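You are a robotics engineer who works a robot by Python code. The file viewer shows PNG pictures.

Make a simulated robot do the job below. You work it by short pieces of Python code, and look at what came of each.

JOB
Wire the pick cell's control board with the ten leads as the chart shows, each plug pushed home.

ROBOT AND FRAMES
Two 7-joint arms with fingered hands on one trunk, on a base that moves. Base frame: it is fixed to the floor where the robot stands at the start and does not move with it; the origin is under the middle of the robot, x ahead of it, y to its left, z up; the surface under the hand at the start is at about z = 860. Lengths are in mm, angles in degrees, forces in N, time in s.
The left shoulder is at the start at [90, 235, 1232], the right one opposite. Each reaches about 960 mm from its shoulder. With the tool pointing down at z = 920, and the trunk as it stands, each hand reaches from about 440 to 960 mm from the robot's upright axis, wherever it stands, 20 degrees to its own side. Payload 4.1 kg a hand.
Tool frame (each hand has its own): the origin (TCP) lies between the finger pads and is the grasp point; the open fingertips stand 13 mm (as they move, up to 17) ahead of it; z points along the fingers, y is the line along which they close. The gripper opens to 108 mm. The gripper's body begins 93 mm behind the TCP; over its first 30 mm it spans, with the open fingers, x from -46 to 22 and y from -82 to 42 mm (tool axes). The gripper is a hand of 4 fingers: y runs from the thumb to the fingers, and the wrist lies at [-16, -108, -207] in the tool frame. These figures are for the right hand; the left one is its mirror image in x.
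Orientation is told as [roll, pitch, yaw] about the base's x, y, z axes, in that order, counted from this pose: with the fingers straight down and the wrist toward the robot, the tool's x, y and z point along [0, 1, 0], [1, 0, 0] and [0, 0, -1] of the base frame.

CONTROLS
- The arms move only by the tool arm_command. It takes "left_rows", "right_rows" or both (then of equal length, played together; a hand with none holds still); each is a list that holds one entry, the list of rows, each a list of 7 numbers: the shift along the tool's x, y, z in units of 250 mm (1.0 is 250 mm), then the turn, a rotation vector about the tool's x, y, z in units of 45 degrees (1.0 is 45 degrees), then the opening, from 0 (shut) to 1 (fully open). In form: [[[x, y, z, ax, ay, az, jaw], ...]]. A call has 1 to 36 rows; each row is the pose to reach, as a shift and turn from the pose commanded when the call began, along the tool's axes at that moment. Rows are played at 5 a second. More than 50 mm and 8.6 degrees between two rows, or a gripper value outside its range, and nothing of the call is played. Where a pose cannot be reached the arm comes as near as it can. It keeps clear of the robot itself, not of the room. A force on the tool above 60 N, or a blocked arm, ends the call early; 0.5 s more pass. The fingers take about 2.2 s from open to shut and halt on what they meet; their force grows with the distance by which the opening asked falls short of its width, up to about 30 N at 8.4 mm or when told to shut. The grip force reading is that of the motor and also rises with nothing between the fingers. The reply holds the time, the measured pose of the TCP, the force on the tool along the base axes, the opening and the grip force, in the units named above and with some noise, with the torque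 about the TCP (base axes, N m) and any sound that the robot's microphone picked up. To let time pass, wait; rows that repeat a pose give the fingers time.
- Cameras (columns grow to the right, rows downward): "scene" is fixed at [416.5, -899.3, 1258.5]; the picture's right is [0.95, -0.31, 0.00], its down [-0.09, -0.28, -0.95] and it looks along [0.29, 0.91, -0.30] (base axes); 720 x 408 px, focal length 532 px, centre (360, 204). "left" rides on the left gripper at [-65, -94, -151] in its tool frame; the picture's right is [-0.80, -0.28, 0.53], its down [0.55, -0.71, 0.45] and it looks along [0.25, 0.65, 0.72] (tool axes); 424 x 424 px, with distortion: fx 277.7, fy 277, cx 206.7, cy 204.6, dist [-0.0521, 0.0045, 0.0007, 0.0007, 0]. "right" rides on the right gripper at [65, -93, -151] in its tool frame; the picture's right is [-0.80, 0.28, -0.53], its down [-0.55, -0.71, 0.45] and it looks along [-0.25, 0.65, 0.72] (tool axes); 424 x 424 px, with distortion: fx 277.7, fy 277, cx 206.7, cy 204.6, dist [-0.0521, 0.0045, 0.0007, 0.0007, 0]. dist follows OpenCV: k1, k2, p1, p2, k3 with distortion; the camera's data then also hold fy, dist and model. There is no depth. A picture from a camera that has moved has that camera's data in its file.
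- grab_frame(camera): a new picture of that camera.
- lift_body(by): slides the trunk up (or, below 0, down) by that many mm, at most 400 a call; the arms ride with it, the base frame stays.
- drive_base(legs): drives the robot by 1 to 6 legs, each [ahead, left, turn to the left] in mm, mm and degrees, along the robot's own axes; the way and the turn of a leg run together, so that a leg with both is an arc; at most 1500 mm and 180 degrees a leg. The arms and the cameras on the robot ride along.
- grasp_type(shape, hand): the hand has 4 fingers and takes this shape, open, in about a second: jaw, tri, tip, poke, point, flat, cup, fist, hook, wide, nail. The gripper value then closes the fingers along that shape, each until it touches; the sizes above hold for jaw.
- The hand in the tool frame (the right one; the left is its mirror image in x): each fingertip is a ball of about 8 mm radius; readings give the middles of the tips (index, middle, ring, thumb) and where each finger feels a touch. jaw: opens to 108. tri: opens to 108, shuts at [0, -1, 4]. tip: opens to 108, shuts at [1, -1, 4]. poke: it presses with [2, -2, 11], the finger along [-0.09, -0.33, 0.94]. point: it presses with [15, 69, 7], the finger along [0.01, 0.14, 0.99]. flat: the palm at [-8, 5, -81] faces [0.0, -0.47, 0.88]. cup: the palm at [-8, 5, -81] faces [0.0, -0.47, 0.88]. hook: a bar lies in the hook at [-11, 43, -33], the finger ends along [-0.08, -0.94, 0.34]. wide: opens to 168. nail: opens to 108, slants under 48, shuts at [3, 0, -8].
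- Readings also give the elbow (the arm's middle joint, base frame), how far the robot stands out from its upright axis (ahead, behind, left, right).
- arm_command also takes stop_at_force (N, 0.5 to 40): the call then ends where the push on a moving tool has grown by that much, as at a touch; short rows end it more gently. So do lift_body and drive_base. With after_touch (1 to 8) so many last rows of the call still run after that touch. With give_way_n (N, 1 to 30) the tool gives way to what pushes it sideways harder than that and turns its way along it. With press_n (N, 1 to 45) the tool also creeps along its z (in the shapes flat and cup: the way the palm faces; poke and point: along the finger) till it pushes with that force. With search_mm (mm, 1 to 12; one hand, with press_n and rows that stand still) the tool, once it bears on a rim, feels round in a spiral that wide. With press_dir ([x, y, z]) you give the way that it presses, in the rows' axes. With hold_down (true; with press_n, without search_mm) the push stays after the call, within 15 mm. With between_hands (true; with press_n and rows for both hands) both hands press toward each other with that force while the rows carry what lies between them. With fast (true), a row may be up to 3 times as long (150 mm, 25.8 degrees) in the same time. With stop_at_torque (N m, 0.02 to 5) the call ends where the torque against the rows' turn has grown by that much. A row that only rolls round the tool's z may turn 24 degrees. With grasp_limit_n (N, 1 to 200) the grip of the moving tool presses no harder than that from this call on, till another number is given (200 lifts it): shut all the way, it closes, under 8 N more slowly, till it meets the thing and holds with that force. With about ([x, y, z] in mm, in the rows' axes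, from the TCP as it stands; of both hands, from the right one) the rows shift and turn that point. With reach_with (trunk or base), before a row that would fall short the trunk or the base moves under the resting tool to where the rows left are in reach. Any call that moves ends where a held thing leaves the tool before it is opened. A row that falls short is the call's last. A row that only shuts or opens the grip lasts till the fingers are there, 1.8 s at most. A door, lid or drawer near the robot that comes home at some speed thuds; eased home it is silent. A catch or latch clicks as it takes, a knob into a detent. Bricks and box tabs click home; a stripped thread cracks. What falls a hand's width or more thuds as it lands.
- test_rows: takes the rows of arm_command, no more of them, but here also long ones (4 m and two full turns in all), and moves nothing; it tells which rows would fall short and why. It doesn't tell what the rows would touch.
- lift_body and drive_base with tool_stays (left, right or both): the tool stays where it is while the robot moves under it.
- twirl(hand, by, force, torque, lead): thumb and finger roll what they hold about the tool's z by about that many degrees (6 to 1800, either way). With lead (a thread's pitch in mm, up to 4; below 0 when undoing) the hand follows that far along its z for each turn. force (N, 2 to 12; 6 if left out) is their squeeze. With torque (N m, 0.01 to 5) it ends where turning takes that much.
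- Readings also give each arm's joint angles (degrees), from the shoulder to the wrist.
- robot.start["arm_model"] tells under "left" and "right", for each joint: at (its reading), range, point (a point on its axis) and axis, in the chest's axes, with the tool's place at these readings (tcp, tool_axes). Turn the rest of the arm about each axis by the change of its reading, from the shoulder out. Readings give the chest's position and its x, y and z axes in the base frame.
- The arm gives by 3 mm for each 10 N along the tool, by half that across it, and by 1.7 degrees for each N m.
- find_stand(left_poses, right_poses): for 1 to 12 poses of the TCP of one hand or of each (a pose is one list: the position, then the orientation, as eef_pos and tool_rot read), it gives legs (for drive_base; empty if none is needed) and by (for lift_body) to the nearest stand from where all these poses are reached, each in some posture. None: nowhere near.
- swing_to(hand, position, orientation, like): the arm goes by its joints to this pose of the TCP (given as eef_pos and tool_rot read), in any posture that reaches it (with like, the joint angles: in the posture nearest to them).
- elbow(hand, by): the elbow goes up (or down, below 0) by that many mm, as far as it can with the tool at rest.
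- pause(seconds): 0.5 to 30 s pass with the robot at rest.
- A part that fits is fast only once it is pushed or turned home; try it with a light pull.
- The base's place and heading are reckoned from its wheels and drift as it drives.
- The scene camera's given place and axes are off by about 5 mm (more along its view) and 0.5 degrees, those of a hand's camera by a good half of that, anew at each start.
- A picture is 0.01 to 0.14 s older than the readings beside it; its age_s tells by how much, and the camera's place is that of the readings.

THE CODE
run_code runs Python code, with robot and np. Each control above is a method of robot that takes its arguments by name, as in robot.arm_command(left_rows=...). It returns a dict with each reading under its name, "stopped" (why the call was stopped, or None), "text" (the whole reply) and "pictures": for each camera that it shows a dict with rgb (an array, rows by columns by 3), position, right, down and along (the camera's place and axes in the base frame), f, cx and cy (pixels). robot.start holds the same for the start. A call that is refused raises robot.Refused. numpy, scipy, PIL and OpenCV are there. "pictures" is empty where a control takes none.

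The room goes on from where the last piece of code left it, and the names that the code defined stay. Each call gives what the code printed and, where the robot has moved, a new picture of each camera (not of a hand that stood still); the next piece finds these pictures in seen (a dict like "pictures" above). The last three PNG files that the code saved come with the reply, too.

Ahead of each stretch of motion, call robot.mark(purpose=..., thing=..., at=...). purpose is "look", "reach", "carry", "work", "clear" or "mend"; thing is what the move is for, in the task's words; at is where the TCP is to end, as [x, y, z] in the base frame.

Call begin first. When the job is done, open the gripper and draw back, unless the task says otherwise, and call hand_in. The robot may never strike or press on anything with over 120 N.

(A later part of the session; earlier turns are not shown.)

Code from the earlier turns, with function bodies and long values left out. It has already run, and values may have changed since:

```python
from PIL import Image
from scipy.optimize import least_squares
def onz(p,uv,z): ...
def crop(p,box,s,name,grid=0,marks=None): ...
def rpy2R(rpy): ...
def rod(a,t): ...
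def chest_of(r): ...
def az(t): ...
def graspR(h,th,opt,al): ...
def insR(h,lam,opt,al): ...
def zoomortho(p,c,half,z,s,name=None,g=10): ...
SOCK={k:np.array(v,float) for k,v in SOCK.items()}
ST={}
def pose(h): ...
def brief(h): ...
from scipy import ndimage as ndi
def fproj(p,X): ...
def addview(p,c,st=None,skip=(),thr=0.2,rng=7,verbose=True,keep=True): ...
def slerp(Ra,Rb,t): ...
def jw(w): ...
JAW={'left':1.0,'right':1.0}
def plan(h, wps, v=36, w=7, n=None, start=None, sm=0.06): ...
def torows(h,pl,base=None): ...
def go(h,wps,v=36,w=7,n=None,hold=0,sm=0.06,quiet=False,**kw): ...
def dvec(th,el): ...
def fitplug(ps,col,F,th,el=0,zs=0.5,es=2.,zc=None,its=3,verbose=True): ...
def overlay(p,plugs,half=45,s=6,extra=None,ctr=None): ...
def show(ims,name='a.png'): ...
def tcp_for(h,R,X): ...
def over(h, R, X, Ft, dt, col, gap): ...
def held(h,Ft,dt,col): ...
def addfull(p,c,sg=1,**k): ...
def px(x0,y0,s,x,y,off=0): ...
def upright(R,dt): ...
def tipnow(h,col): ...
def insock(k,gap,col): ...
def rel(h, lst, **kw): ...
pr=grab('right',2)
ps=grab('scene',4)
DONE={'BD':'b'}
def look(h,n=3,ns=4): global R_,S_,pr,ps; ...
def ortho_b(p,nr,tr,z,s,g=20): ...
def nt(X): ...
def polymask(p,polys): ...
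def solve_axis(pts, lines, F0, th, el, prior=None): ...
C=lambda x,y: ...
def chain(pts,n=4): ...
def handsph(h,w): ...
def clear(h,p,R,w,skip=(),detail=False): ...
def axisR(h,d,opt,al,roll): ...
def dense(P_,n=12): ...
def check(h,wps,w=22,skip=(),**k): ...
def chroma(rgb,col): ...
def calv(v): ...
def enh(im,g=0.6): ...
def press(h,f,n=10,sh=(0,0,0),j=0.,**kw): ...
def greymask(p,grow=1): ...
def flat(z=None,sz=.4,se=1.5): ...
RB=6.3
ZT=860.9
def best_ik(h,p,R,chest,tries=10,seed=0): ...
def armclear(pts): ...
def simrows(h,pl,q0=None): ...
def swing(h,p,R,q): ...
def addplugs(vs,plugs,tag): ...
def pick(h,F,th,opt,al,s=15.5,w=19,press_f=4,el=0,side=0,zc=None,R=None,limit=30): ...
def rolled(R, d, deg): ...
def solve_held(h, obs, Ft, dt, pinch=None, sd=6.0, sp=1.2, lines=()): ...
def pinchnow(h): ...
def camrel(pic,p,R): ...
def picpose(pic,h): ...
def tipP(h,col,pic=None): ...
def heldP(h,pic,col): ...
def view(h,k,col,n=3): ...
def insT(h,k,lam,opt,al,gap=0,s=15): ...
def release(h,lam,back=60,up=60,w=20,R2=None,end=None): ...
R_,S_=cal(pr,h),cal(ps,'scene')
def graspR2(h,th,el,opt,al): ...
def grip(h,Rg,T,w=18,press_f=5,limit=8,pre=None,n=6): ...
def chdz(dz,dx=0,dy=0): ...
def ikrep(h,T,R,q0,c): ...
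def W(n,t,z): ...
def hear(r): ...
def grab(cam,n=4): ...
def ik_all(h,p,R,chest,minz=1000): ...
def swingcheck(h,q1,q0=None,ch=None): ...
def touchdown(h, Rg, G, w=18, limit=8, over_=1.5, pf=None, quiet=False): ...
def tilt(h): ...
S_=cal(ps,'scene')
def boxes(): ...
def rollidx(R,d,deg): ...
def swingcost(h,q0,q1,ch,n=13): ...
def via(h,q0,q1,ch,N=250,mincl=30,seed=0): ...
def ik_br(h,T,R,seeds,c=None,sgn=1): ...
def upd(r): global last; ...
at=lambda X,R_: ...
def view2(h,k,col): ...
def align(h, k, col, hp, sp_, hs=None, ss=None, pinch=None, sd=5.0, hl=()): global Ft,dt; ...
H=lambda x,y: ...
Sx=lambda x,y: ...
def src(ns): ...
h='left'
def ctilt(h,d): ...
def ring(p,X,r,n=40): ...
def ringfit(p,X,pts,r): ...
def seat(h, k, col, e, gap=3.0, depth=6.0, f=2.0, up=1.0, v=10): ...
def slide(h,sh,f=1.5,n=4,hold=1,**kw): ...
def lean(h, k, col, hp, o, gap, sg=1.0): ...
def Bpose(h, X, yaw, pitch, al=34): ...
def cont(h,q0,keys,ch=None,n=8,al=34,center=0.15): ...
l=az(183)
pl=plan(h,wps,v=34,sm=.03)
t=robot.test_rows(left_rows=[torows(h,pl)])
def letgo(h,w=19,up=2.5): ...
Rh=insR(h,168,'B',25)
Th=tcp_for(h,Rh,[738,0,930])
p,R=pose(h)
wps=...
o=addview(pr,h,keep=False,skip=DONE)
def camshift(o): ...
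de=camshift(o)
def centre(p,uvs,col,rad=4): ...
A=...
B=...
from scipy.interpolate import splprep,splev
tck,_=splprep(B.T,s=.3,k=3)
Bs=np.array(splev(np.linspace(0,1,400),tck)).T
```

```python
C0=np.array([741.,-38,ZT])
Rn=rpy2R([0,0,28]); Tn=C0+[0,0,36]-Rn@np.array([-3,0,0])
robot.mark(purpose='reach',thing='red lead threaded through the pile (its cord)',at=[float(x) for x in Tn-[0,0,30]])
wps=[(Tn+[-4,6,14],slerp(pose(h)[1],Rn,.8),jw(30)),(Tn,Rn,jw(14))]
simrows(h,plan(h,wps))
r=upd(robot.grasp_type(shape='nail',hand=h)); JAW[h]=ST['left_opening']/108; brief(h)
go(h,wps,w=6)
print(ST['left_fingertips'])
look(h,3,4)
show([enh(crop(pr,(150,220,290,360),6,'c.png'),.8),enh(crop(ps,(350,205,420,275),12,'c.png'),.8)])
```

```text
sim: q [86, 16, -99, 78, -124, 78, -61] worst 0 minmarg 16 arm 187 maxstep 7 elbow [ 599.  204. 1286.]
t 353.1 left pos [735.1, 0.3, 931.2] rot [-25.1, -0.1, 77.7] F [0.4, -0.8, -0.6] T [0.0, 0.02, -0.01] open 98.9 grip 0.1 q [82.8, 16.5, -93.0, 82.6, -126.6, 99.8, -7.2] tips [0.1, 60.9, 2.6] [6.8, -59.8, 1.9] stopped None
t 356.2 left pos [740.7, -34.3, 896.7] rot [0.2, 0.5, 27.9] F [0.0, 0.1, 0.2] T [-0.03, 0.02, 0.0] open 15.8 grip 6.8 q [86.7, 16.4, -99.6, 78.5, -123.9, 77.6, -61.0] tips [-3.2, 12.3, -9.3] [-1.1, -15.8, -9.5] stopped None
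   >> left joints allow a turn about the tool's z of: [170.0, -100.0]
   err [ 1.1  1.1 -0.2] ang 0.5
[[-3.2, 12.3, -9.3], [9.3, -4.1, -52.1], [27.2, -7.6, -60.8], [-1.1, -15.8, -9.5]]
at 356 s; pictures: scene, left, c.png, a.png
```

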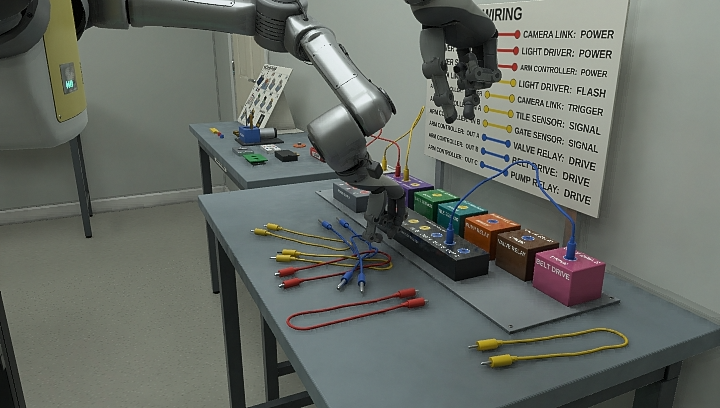

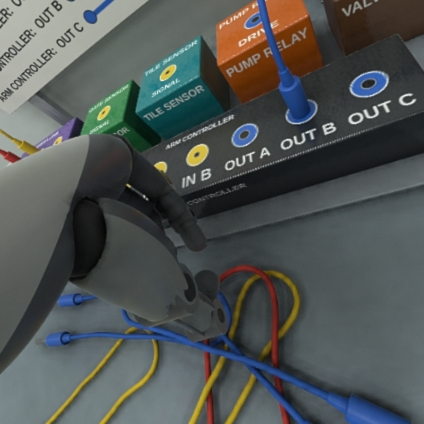

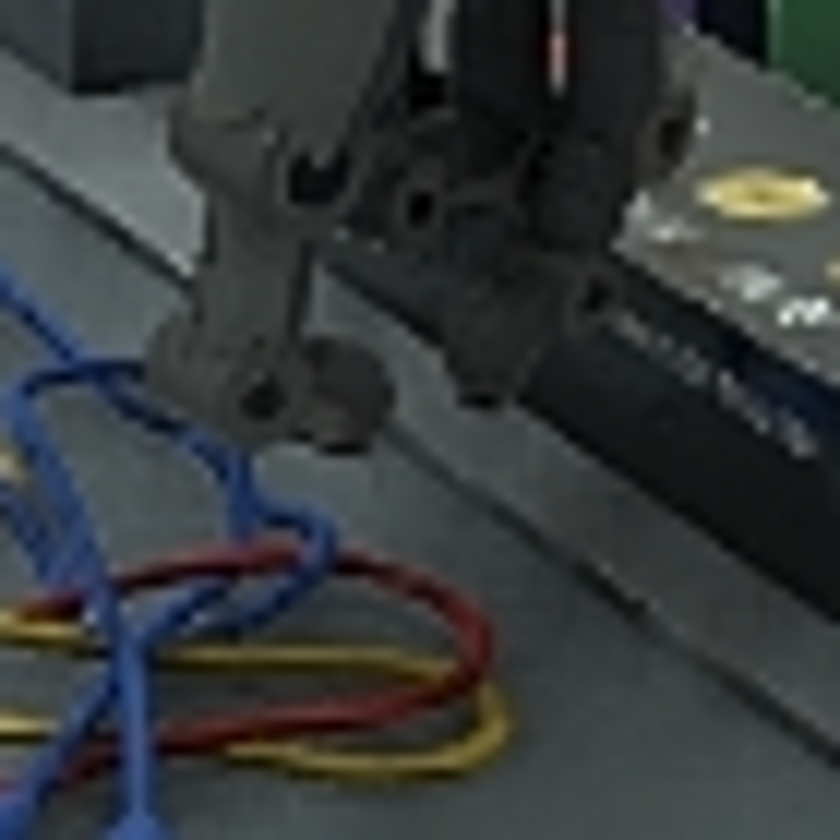

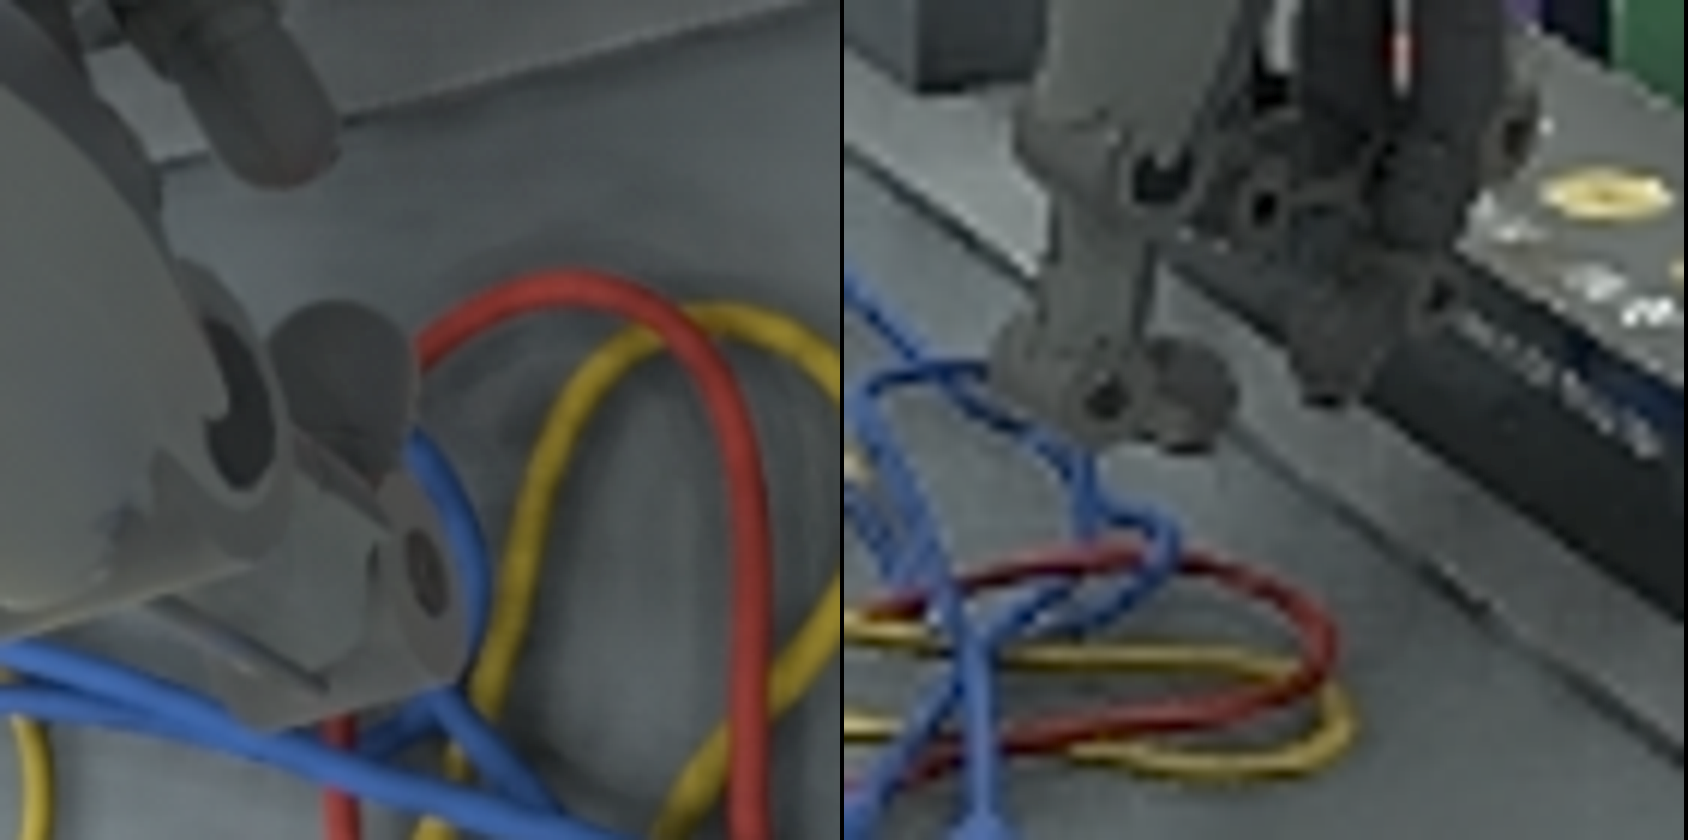

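```python
o=addview(pr,h,keep=False,skip=DONE); de=camshift(o); print('de',de)
A=centre(pr,[px(150,220,6,*a) for a in [(440,338),(480,310),(530,288),(580,285),(640,305)]],'r'); print(onz(R_,A,ZT+9)+de)
p,R=picpose(pr,h); pm,Rm=pose(h)
MN=np.array([-2.3,-1.5,-9.3])
Rg=rod(az(118),np.radians(5))@rpy2R([0,0,28]); print('y axis',Rg[:,1])
C0=np.array([741.8,-38.5,ZT+8.5]); T=C0-Rg@MN+(pm-p-de)
go(h,[(T+[0,0,14],Rg,jw(13))],v=12,w=3,quiet=True)
rel(h,[([0,0,-z],jw(13)) for z in (4,8,12,16.5)],stop_at_force=2.5); brief(h); print(pose(h)[0]-T)
look(h,3,4)
show([enh(crop(pr,(150,200,290,340),6,'c.png'),.8),enh(crop(ps,(350,215,420,285),12,'c.png'),.8)])
```

```text
left AIB(-1.4,-0.9|0.02) AOA(-1.3,-0.7|0.04) AOC(-1.0,-0.6|0.03) GS(-2.6,-2.0|0.07) TS(-1.9,-0.9|0.07)
de [1.  0.6 0.3]
[[738.5 -33.7 870.2]
 [741.6 -39.1 870.2]
 [743.9 -45.6 870.2]
 [744.2 -51.9 870.2]
 [741.7 -59.6 870.2]]
y axis [ 0.9  0.5 -0.1]
t 358.5 left pos [741.0, -37.1, 872.4] rot [-0.3, 4.8, 28.0] F [-0.3, 0.0, 0.3] T [0.0, -0.04, 0.0] open 12.3 grip 0.0 q [83.8, 16.2, -99.0, 74.4, -122.2, 73.7, -64.7] tips [-2.8, 14.0, -7.3] [-1.0, -15.4, -10.2] stopped stopped in row 3 (left hand): the force on the tool changed by as much as was asked; the commanded pose now lies on the row's line, as far along as the tool got
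   >> left_touch: [[-3.2, 48.2, -41.2], -, -, -]
   >> left joints allow a turn about the tool's z of: [70.0, -80.0]
   >> stopped in row 3 (left hand): the force on the tool changed by as much as was asked; the commanded pose now lies on the row's line, as far along as the tool got
[-0.3 -0.3 13.1]
at 358 s; pictures: scene, left, c.png, a.png
```

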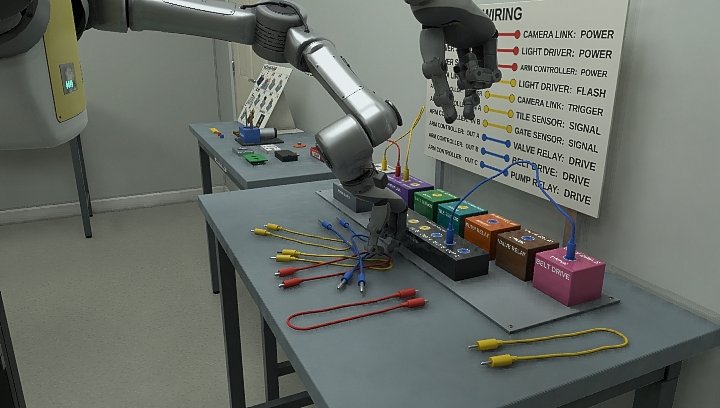

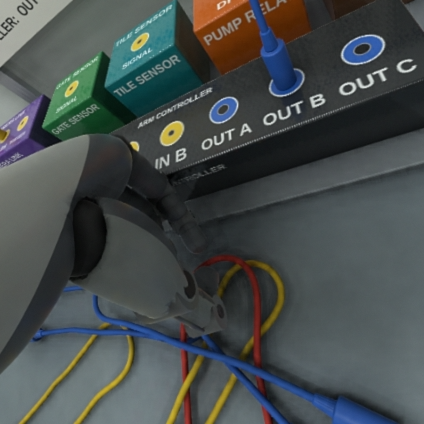

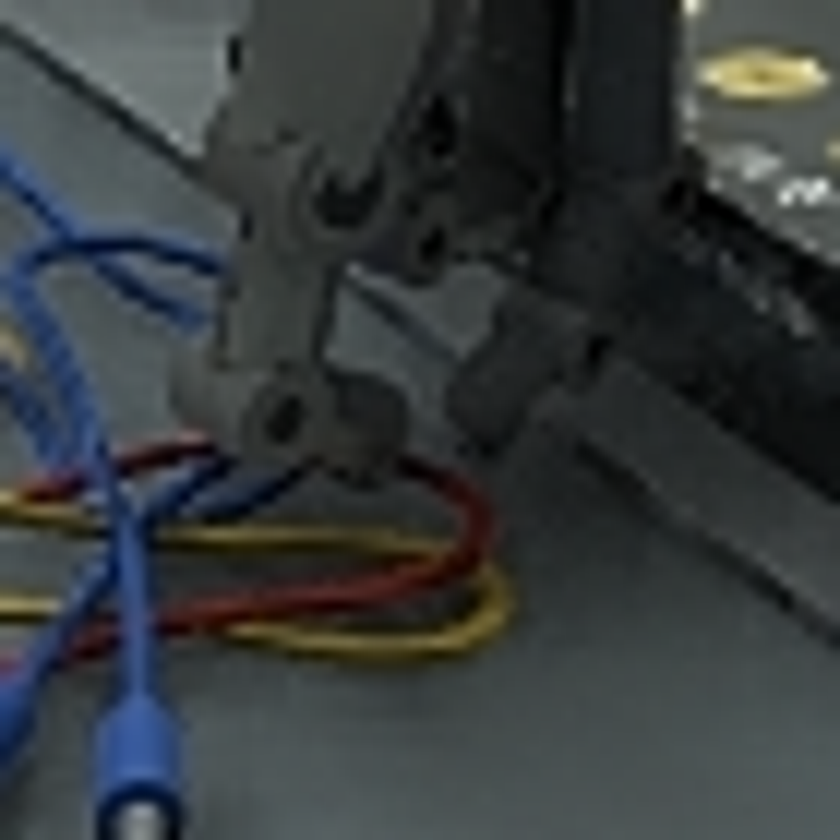

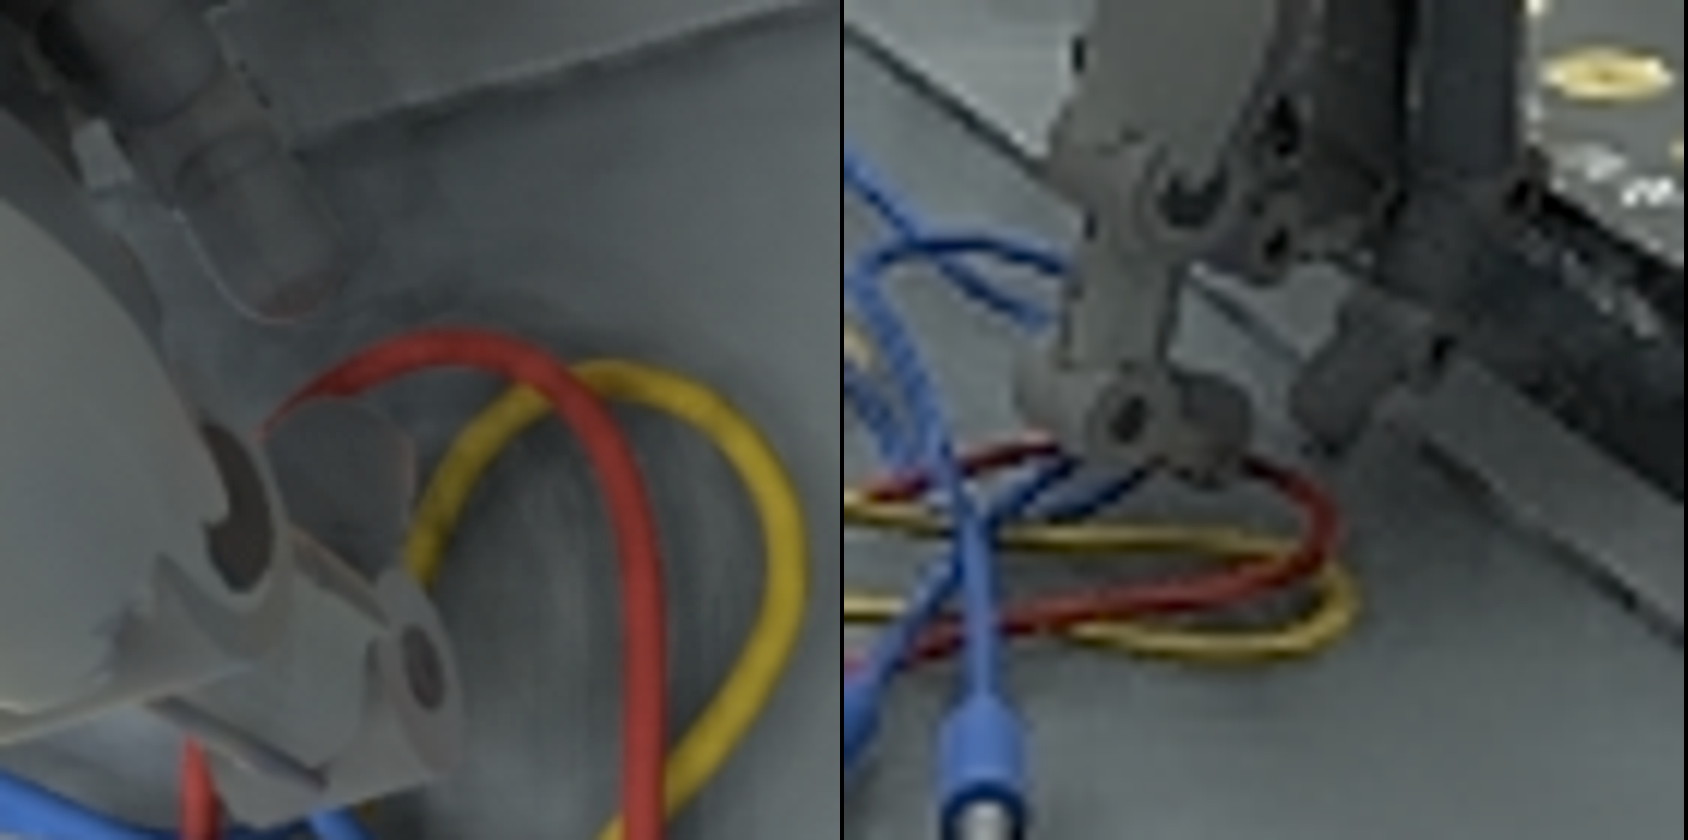

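```python
def tp(yaw,tiltf=0,az_=0): return rod(az(az_+90),-np.radians(tiltf))@rpy2R([0,0,yaw])
q=np.array(ST['left_joint angles']); ch=chest_of(ST)
P0=np.array([557,-95,862.])
for yaw in (100,90,80):
    print(yaw,ikrep(h,P0,rpy2R([0,0,yaw]),[88,0,-110,95,-120,90,0],ch))
print('right',ik_all('right',P0,rpy2R([0,0,100]),ch)[:2],ik_all('right',P0,rpy2R([0,0,-80]),ch)[:2])
for X,yaw,tf in [([600,-180,920],70,0),([700,-210,990],40,0),([770,-130,1130],30,10),([790,-40,1250],30,25),([790,-10,1340],30,35),([790,-10,1340],30,20),([650,350,1300],40,30),([640,420,1200],40,20),([720,300,900],50,0)]:
    R=tp(yaw,tf); print(X,yaw,tf,R[:,2].round(2),ik_all(h,np.array(X,float),R,ch)[:1], ikrep(h,np.array(X,float),R,q,ch))
```

```text
100 e 0/0 mg 18 q [88, -5, -110, 62, -79, 92, 2] elb [ 560.   73. 1251.] arm 152
90 e 0/0 mg 17 q [89, -6, -110, 65, -83, 91, -3] elb [ 559.   68. 1259.] arm 152
80 e 0/0 mg 17 q [91, -6, -111, 69, -88, 90, -7] elb [ 559.   65. 1267.] arm 152
right [(42, [60, 54, -94, 102, -74, 32, 119], array([ 497., -480., 1218.])), (42, [65, 54, -101, 102, -68, 27, 116], array([ 510., -473., 1239.]))] [(30, [88, 18, -116, 98, -99, 85, 1], array([ 602., -222., 1293.])), (30, [88, 18, -116, 98, -99, 85, 1], array([ 602., -221., 1295.]))]
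[600, -180, 920] 70 0 [ 0.  0. -1.] [(9, [98, -14, -107, 53, -86, 94, -26], array([ 530.,    9., 1296.]))] e 0/0 mg 9 q [98, -14, -107, 53, -86, 93, -26] elb [ 530.    9. 1296.] arm 210
[700, -210, 990] 40 0 [ 0.  0. -1.] [(18, [96, -5, -97, 76, 72, -94, 142], array([ 559.,   54., 1309.]))] e 0/0 mg 14 q [104, -9, -102, 50, -98, 85, -59] elb [ 541.   23. 1343.] arm 280
[770, -130, 1130] 30 10 [ 0.2 -0.  -1. ] [(35, [115, 12, -102, 72, -103, 80, -63], array([ 561.,  118., 1464.]))] e 0/0 mg 34 q [116, 11, -103, 72, -102, 80, -63] elb [ 560.  117. 1466.] arm 399
[790, -40, 1250] 30 25 [ 0.4 -0.  -0.9] [(34, [125, 27, -104, 90, -111, 81, -55], array([ 531.,  199., 1556.]))] e 0/0 mg 33 q [125, 27, -103, 90, -111, 82, -55] elb [ 533.  201. 1553.] arm 478
[790, -10, 1340] 30 35 [ 0.6 -0.  -0.8] [(31, [132, 34, -103, 96, -115, 84, -53], array([ 498.,  234., 1599.]))] e 0/0 mg 30 q [131, 34, -102, 96, -116, 85, -54] elb [ 500.  236. 1596.] arm 534
[790, -10, 1340] 30 20 [ 0.3 -0.  -0.9] [(32, [128, 36, -99, 86, -103, 83, -71], array([ 509.,  249., 1586.]))] e 0/0 mg 31 q [128, 36, -98, 86, -103, 84, -71] elb [ 510.  251. 1583.] arm 583
[650, 350, 1300] 40 30 [ 0.5 -0.  -0.9] [(7, [93, 98, -65, 137, -123, 88, -73], array([ 305.,  583., 1456.]))] e 0/0 mg 7 q [96, 98, -70, 137, -123, 88, -73] elb [ 303.  582. 1461.] arm 514
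[640, 420, 1200] 40 20 [ 0.3 -0.  -0.9] [(11, [69, 106, -60, 133, -126, 74, -80], array([ 257.,  598., 1435.]))] e 0/0 mg 11 q [77, 106, -68, 133, -126, 73, -79] elb [ 257.  597. 1439.] arm 446
[720, 300, 900] 50 0 [ 0.  0. -1.] [(36, [81, 55, -106, 99, -128, 73, -53], array([ 533.,  452., 1330.]))] e 0/0 mg 34 q [78, 56, -102, 99, -130, 75, -55] elb [ 528.  460. 1319.] arm 190
at 358 s; pictures: none, as the robot has not moved
```

```python
F,th,el=fitplug([S_],'r',np.array([545,-97,ZT+RB]),190,zs=.2,es=.5)
Rg=graspR(h,th,'B',90); G=F-13*az(th); T=G+[0,0,36]-Rg@MN
p,R=pose(h)
robot.mark(purpose='mend',thing='red lead threaded through the pile (near plug)',at=[float(x) for x in T-[0,0,36]])
wps=[(p+[-8,-3,22],R,jw(13)),(np.array([660,-70,915.]),slerp(R,Rg,.5),jw(20)),(T,Rg,jw(23))]
check(h,wps); go(h,wps,w=7.5)
look(h,3,4)
F1,th1,el1=fitplug([R_,S_],'r',F,th,zs=.3,es=1.)
print(ST['left_fingertips'])
show([enh(overlay(R_,[(F1,dvec(th1,el1),'r')],half=60,s=7)),enh(overlay(S_,[(F1,dvec(th1,el1),'r')],half=35,s=12))])
```

```text
plug F [ 540.6 -101.5  867.2] th 193.4 el 0.1 dr [-0.2] rms 0.14
min clear (4.3, 'table', [-1.0, 19.0, 5.0])
14 rows: every row is in reach
left fingertips at the last pose, as now bent (base frame): [[549.0, -84.0, 901.0], [542.0, -104.0, 945.0], [526.0, -112.0, 954.0], [555.0, -112.0, 903.0]]
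t 361.4 left pos [550.0, -98.8, 893.7] rot [-0.4, -0.3, 103.2] F [-0.6, 0.5, -0.1] T [0.02, 0.0, 0.02] open 23.8 grip 0.1 q [81.7, -2.1, -95.9, 66.2, -89.6, 103.5, 8.8] tips [-1.7, 18.8, -8.0] [0.0, -20.0, -9.8] stopped None
   >> left joints allow a turn about the tool's z of: [270.0, -170.0]
   err [-0.7 -1.3 -0.2] ang 0.5
plug F [ 541.5 -101.5  867.6] th 197.1 el 3.9 dr [-0.2 -0.2] rms 0.20
[[-1.7, 18.8, -8.0], [8.7, -4.7, -51.9], [27.1, -8.2, -59.2], [0.0, -20.0, -9.8]]
at 361 s; pictures: scene, left, a.png
```

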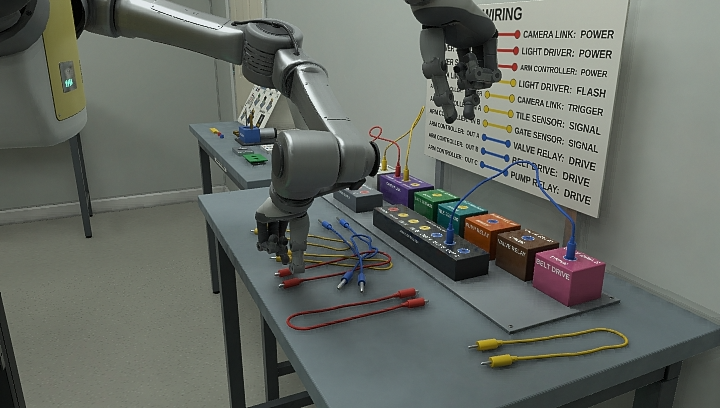

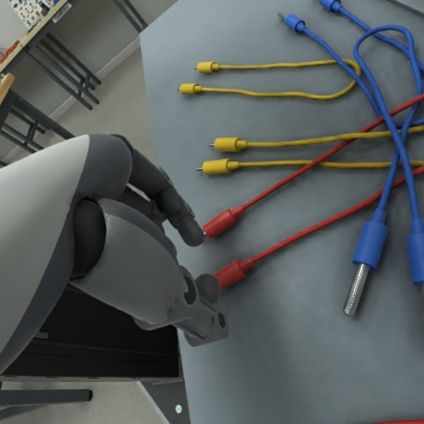

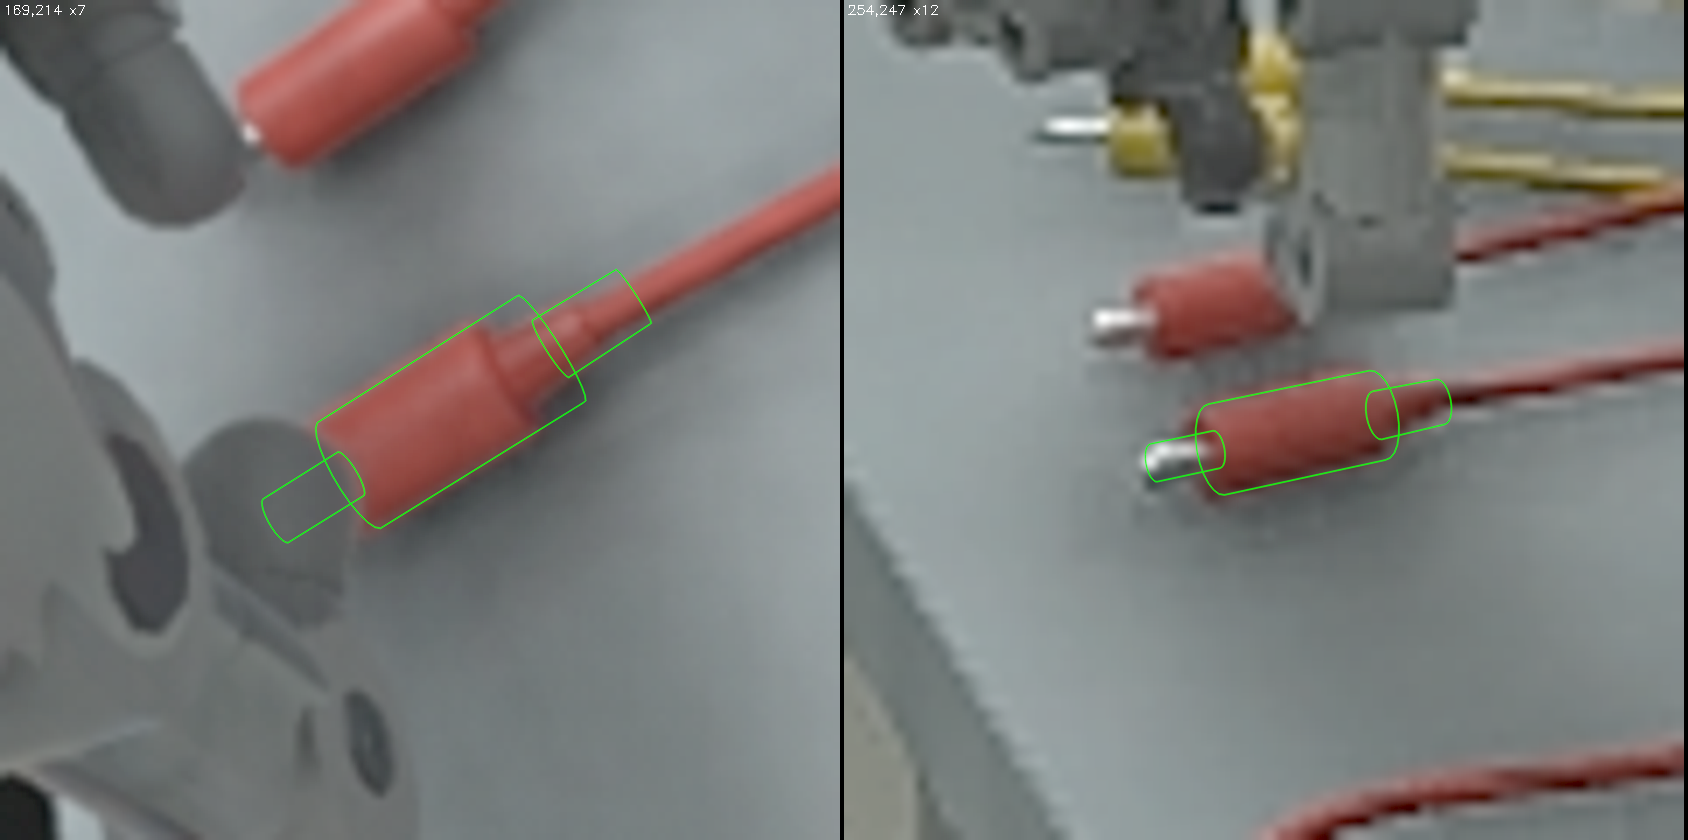

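```python
Xr=onz(R_,px(169,214,7,505,378)[None],ZT+RB)[0]; Xf=onz(R_,px(169,214,7,345,475)[None],ZT+RB)[0]; print(Xr,Xf,np.degrees(np.arctan2(*(Xf-Xr)[1::-1]))%360,'scene rear',F-25.5*az(th))
th1=195; G=Xr+12.5*az(th1)
MN2=np.array([-1.5,-0.5,-9.])
p,R=picpose(pr,h); pm,Rm=pose(h); Rg=graspR(h,th1,'B',90); G[2]=ZT+8.5; T=G-Rg@MN2+(pm-p)
robot.mark(purpose='reach',thing='red lead threaded through the pile (near plug)',at=[float(x) for x in T])
go(h,[(T+[0,0,9],Rg,jw(23))],v=16,w=4,quiet=True)
rel(h,[([0,0,-z],jw(23)) for z in (3.5,7,11)],stop_at_force=2.0); print('down',pose(h)[0]-T,ST['left_ft_force'],ST['left_touch'])
press(h,3,n=3,grasp_limit_n=7); JAW[h]=0
rel(h,[([0,0,5],0.),([0,0,12],0.)]); brief(h); dt=np.array([1.,0,0]); tilt(h)
look(h,3,4)
show([enh(crop(pr,(150,200,290,340),6,'c.png'),.8),enh(crop(ps,(255,245,325,315),12,'c.png'),.8)])
```

```text
[560.4 -96.4 867.2] [ 540.7 -101.4  867.2] 194.15848562007776 scene rear [565.4 -95.6 867.2]
down [-0.7  0.1  1.5] [1.4, 0.7, 0.9] [[-4.7, 16.1, 1.2], None, None, None]
t 366.4 left pos [550.8, -102.3, 860.6] rot [0.3, 0.3, 105.2] F [0.5, -0.4, 3.7] T [0.03, 0.0, 0.01] open 9.4 grip 7.6 q [78.7, -3.9, -97.5, 61.2, -90.6, 101.1, 7.4] tips [-3.2, 11.1, -8.5] [-1.4, -12.7, -9.4] stopped None
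   >> left_touch: [[-2.5, 5.4, -5.8], -, -, [-1.8, -6.9, -8.0]]
   >> left joints allow a turn about the tool's z of: [270.0, -170.0]
moved [ 0.7 -0.8 -0.6]
t 367.3 left pos [550.0, -101.5, 870.7] rot [0.3, 0.3, 105.2] F [0.0, 0.0, -0.1] T [0.0, 0.02, -0.03] open 8.2 grip 7.2 q [79.6, -3.4, -96.8, 62.5, -90.0, 101.8, 8.1] tips [-3.9, 11.1, -6.9] [-1.8, -12.5, -9.1] stopped None
   >> left_touch: [[-2.3, 6.1, -6.8], -, -, [-1.4, -6.6, -6.9]]
   >> left joints allow a turn about the tool's z of: [270.0, -170.0]
contact vec idx [ 1.6 -5.   0.1] thumb [0.4 5.9 2.2] touch dist 12.7 tips 23.8
at 368 s; pictures: scene, left, c.png, a.png
```

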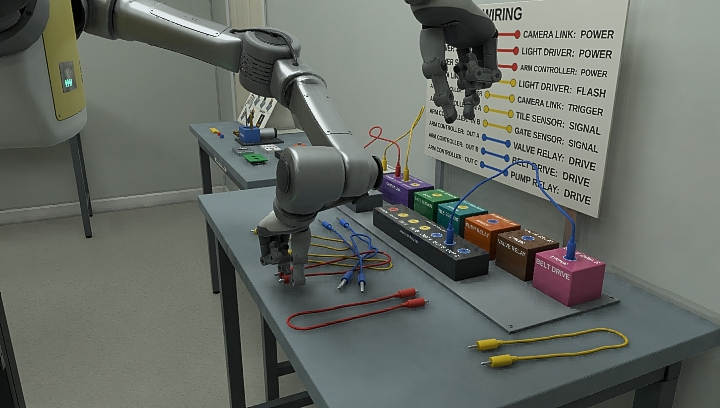

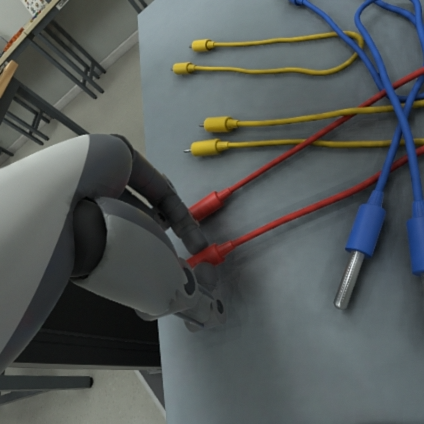

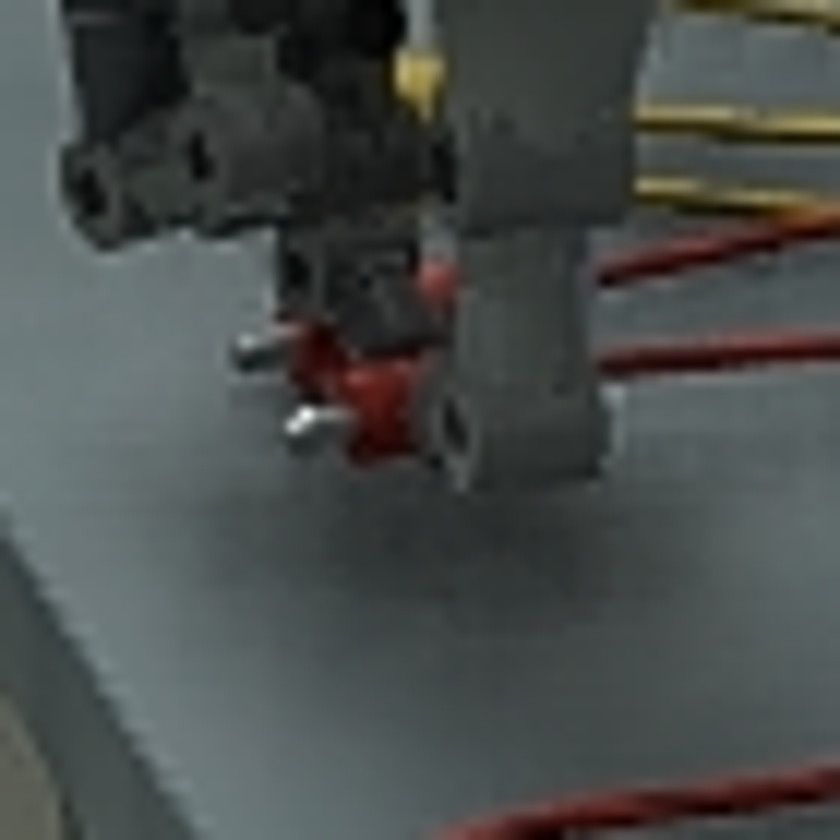

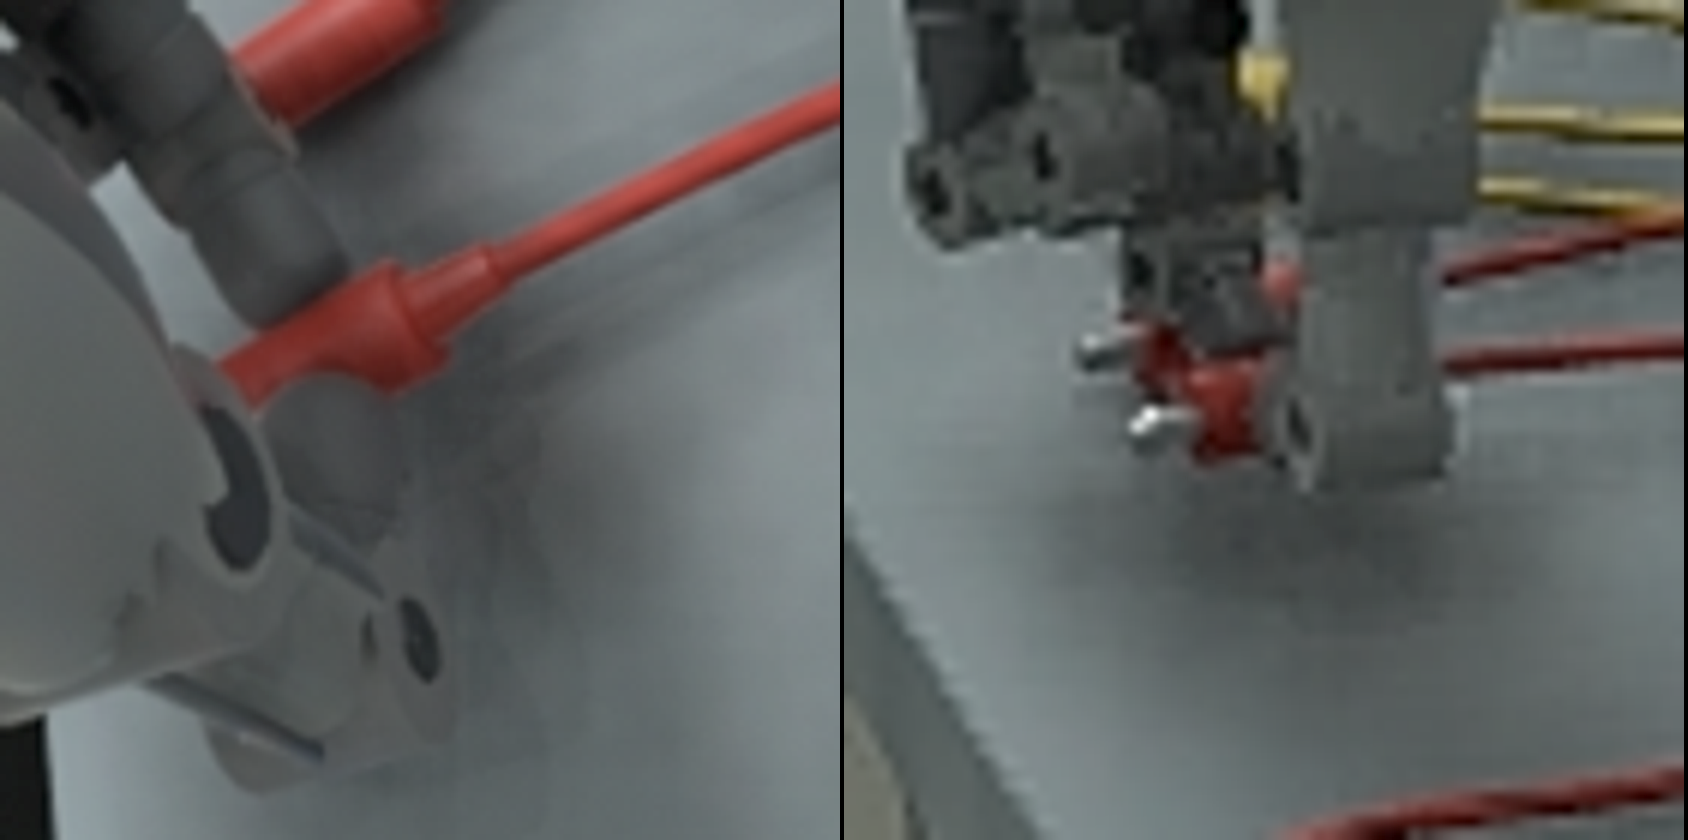

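```python
robot.mark(purpose='work',thing='draw the red lead out of the pile',at=[735,-190,1040])
p,R=pose(h)
wps=[(np.array([570,-150,900.]),tp(100),0.),(np.array([625,-200,935.]),tp(88),0.),(np.array([690,-215,985.]),tp(72),0.),(np.array([735,-190,1040.]),tp(58),0.)]
simrows(h,plan(h,wps,v=26)); check(h,wps,v=26)
go(h,wps,v=26); tilt(h)
look(h,2,4)
crop(ps,(240,130,470,330),6,'c.png')
```

```text
sim: q [103, -9, -96, 37, -98, 97, -58] worst 0 minmarg 3 arm 164 maxstep 7 elbow [ 539.   20. 1342.]
min clear (1.3, 'table', [-1.0, -12.0, 2.0])
14 rows: left hand would fall short: row 8, 9, 10, 11, 12, 13, 14 (row 8: the arm would meet the robot's body; short by 25.0 mm and 5.0 degrees; the last pose is in reach with the trunk moved by 100.0 mm; with reach_with the robot looks for a place from which the rows are in reach)
left fingertips at the last pose, as now bent (base frame): [[744.0, -182.0, 1047.0], [727.0, -187.0, 1103.0], [710.0, -180.0, 1111.0], [731.0, -201.0, 1049.0]]
t 370.9 left pos [633.6, -199.3, 942.1] rot [0.2, -0.1, 85.8] F [0.0, 0.0, 0.0] T [-0.02, 0.0, 0.05] open 7.1 grip 7.1 q [92.3, -18.6, -95.9, 32.0, -93.0, 104.8, -27.4] tips [-3.9, 11.1, -6.9] [-1.8, -12.5, -9.1] stopped None
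   >> left_touch: [[-1.5, 5.7, -6.1], -, -, [-1.2, -6.7, -6.9]]
   >> left hand out of reach, approached as far as the arm can: row 8 (row 8: the arm would meet the robot's body; short by 23.0 mm and 4.0 degrees)
   >> left joints allow a turn about the tool's z of: [180.0, 0.0]
   err [-101.4   -9.3  -97.9] ang 27.8
contact vec idx [ 2.4 -5.4  0.8] thumb [0.6 5.8 2.2] touch dist 12.4 tips 23.8
at 373 s; pictures: scene, left, c.png
```

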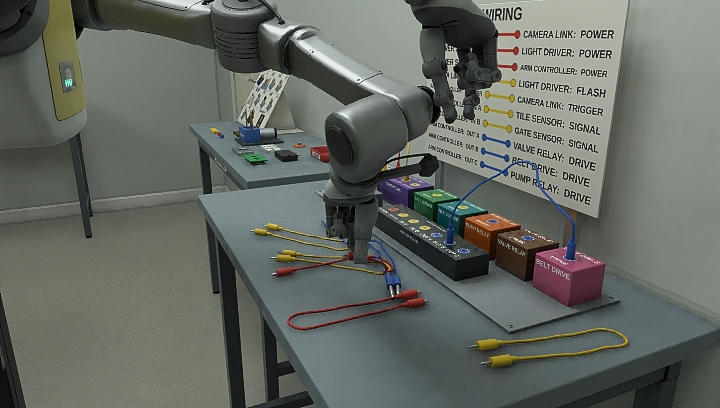

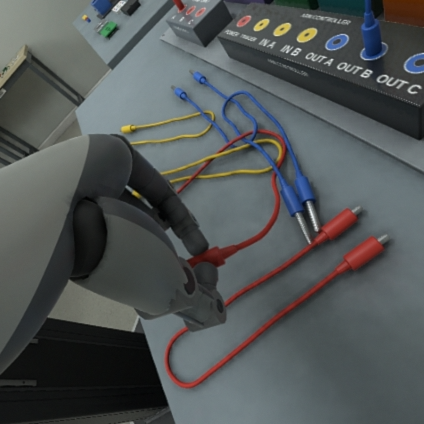

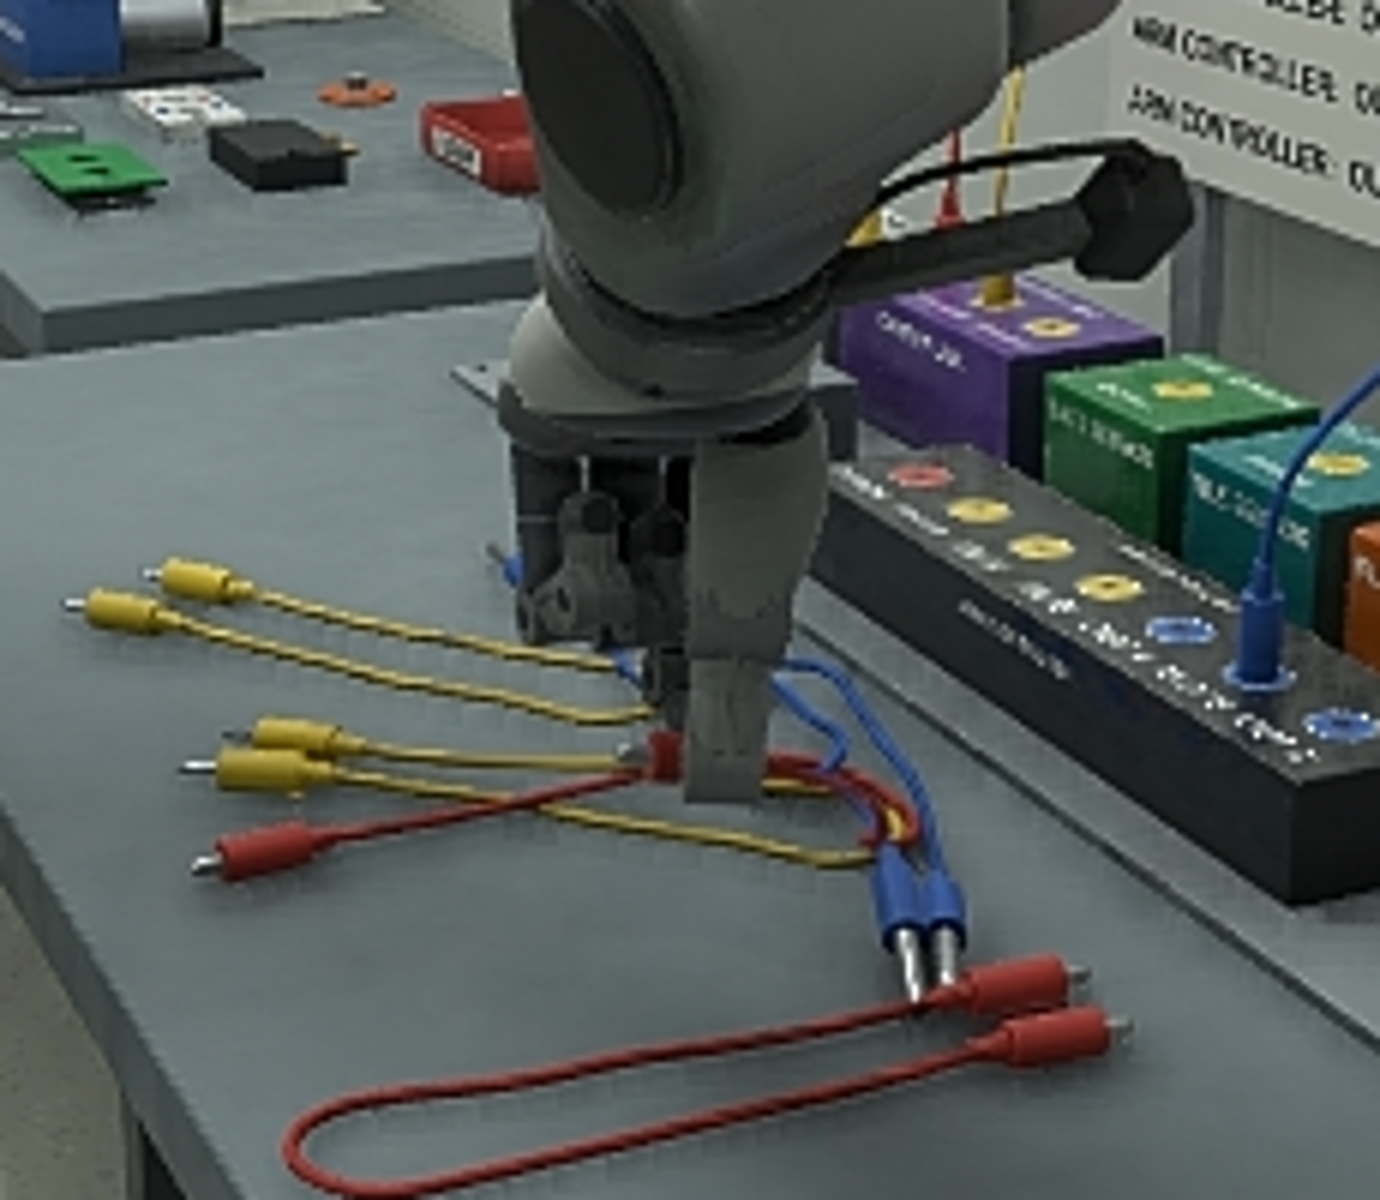

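```python
look(h,5,4)
show([enh(crop(pr,(160,55,340,265),6,'c.png'),.8)])
Image.fromarray(enh(zoomortho(R_,(690,-40),130,ZT+6,4,g=20),.8)).save('b.png')
```

```text
at 374 s; pictures: c.png, a.png, b.png
```

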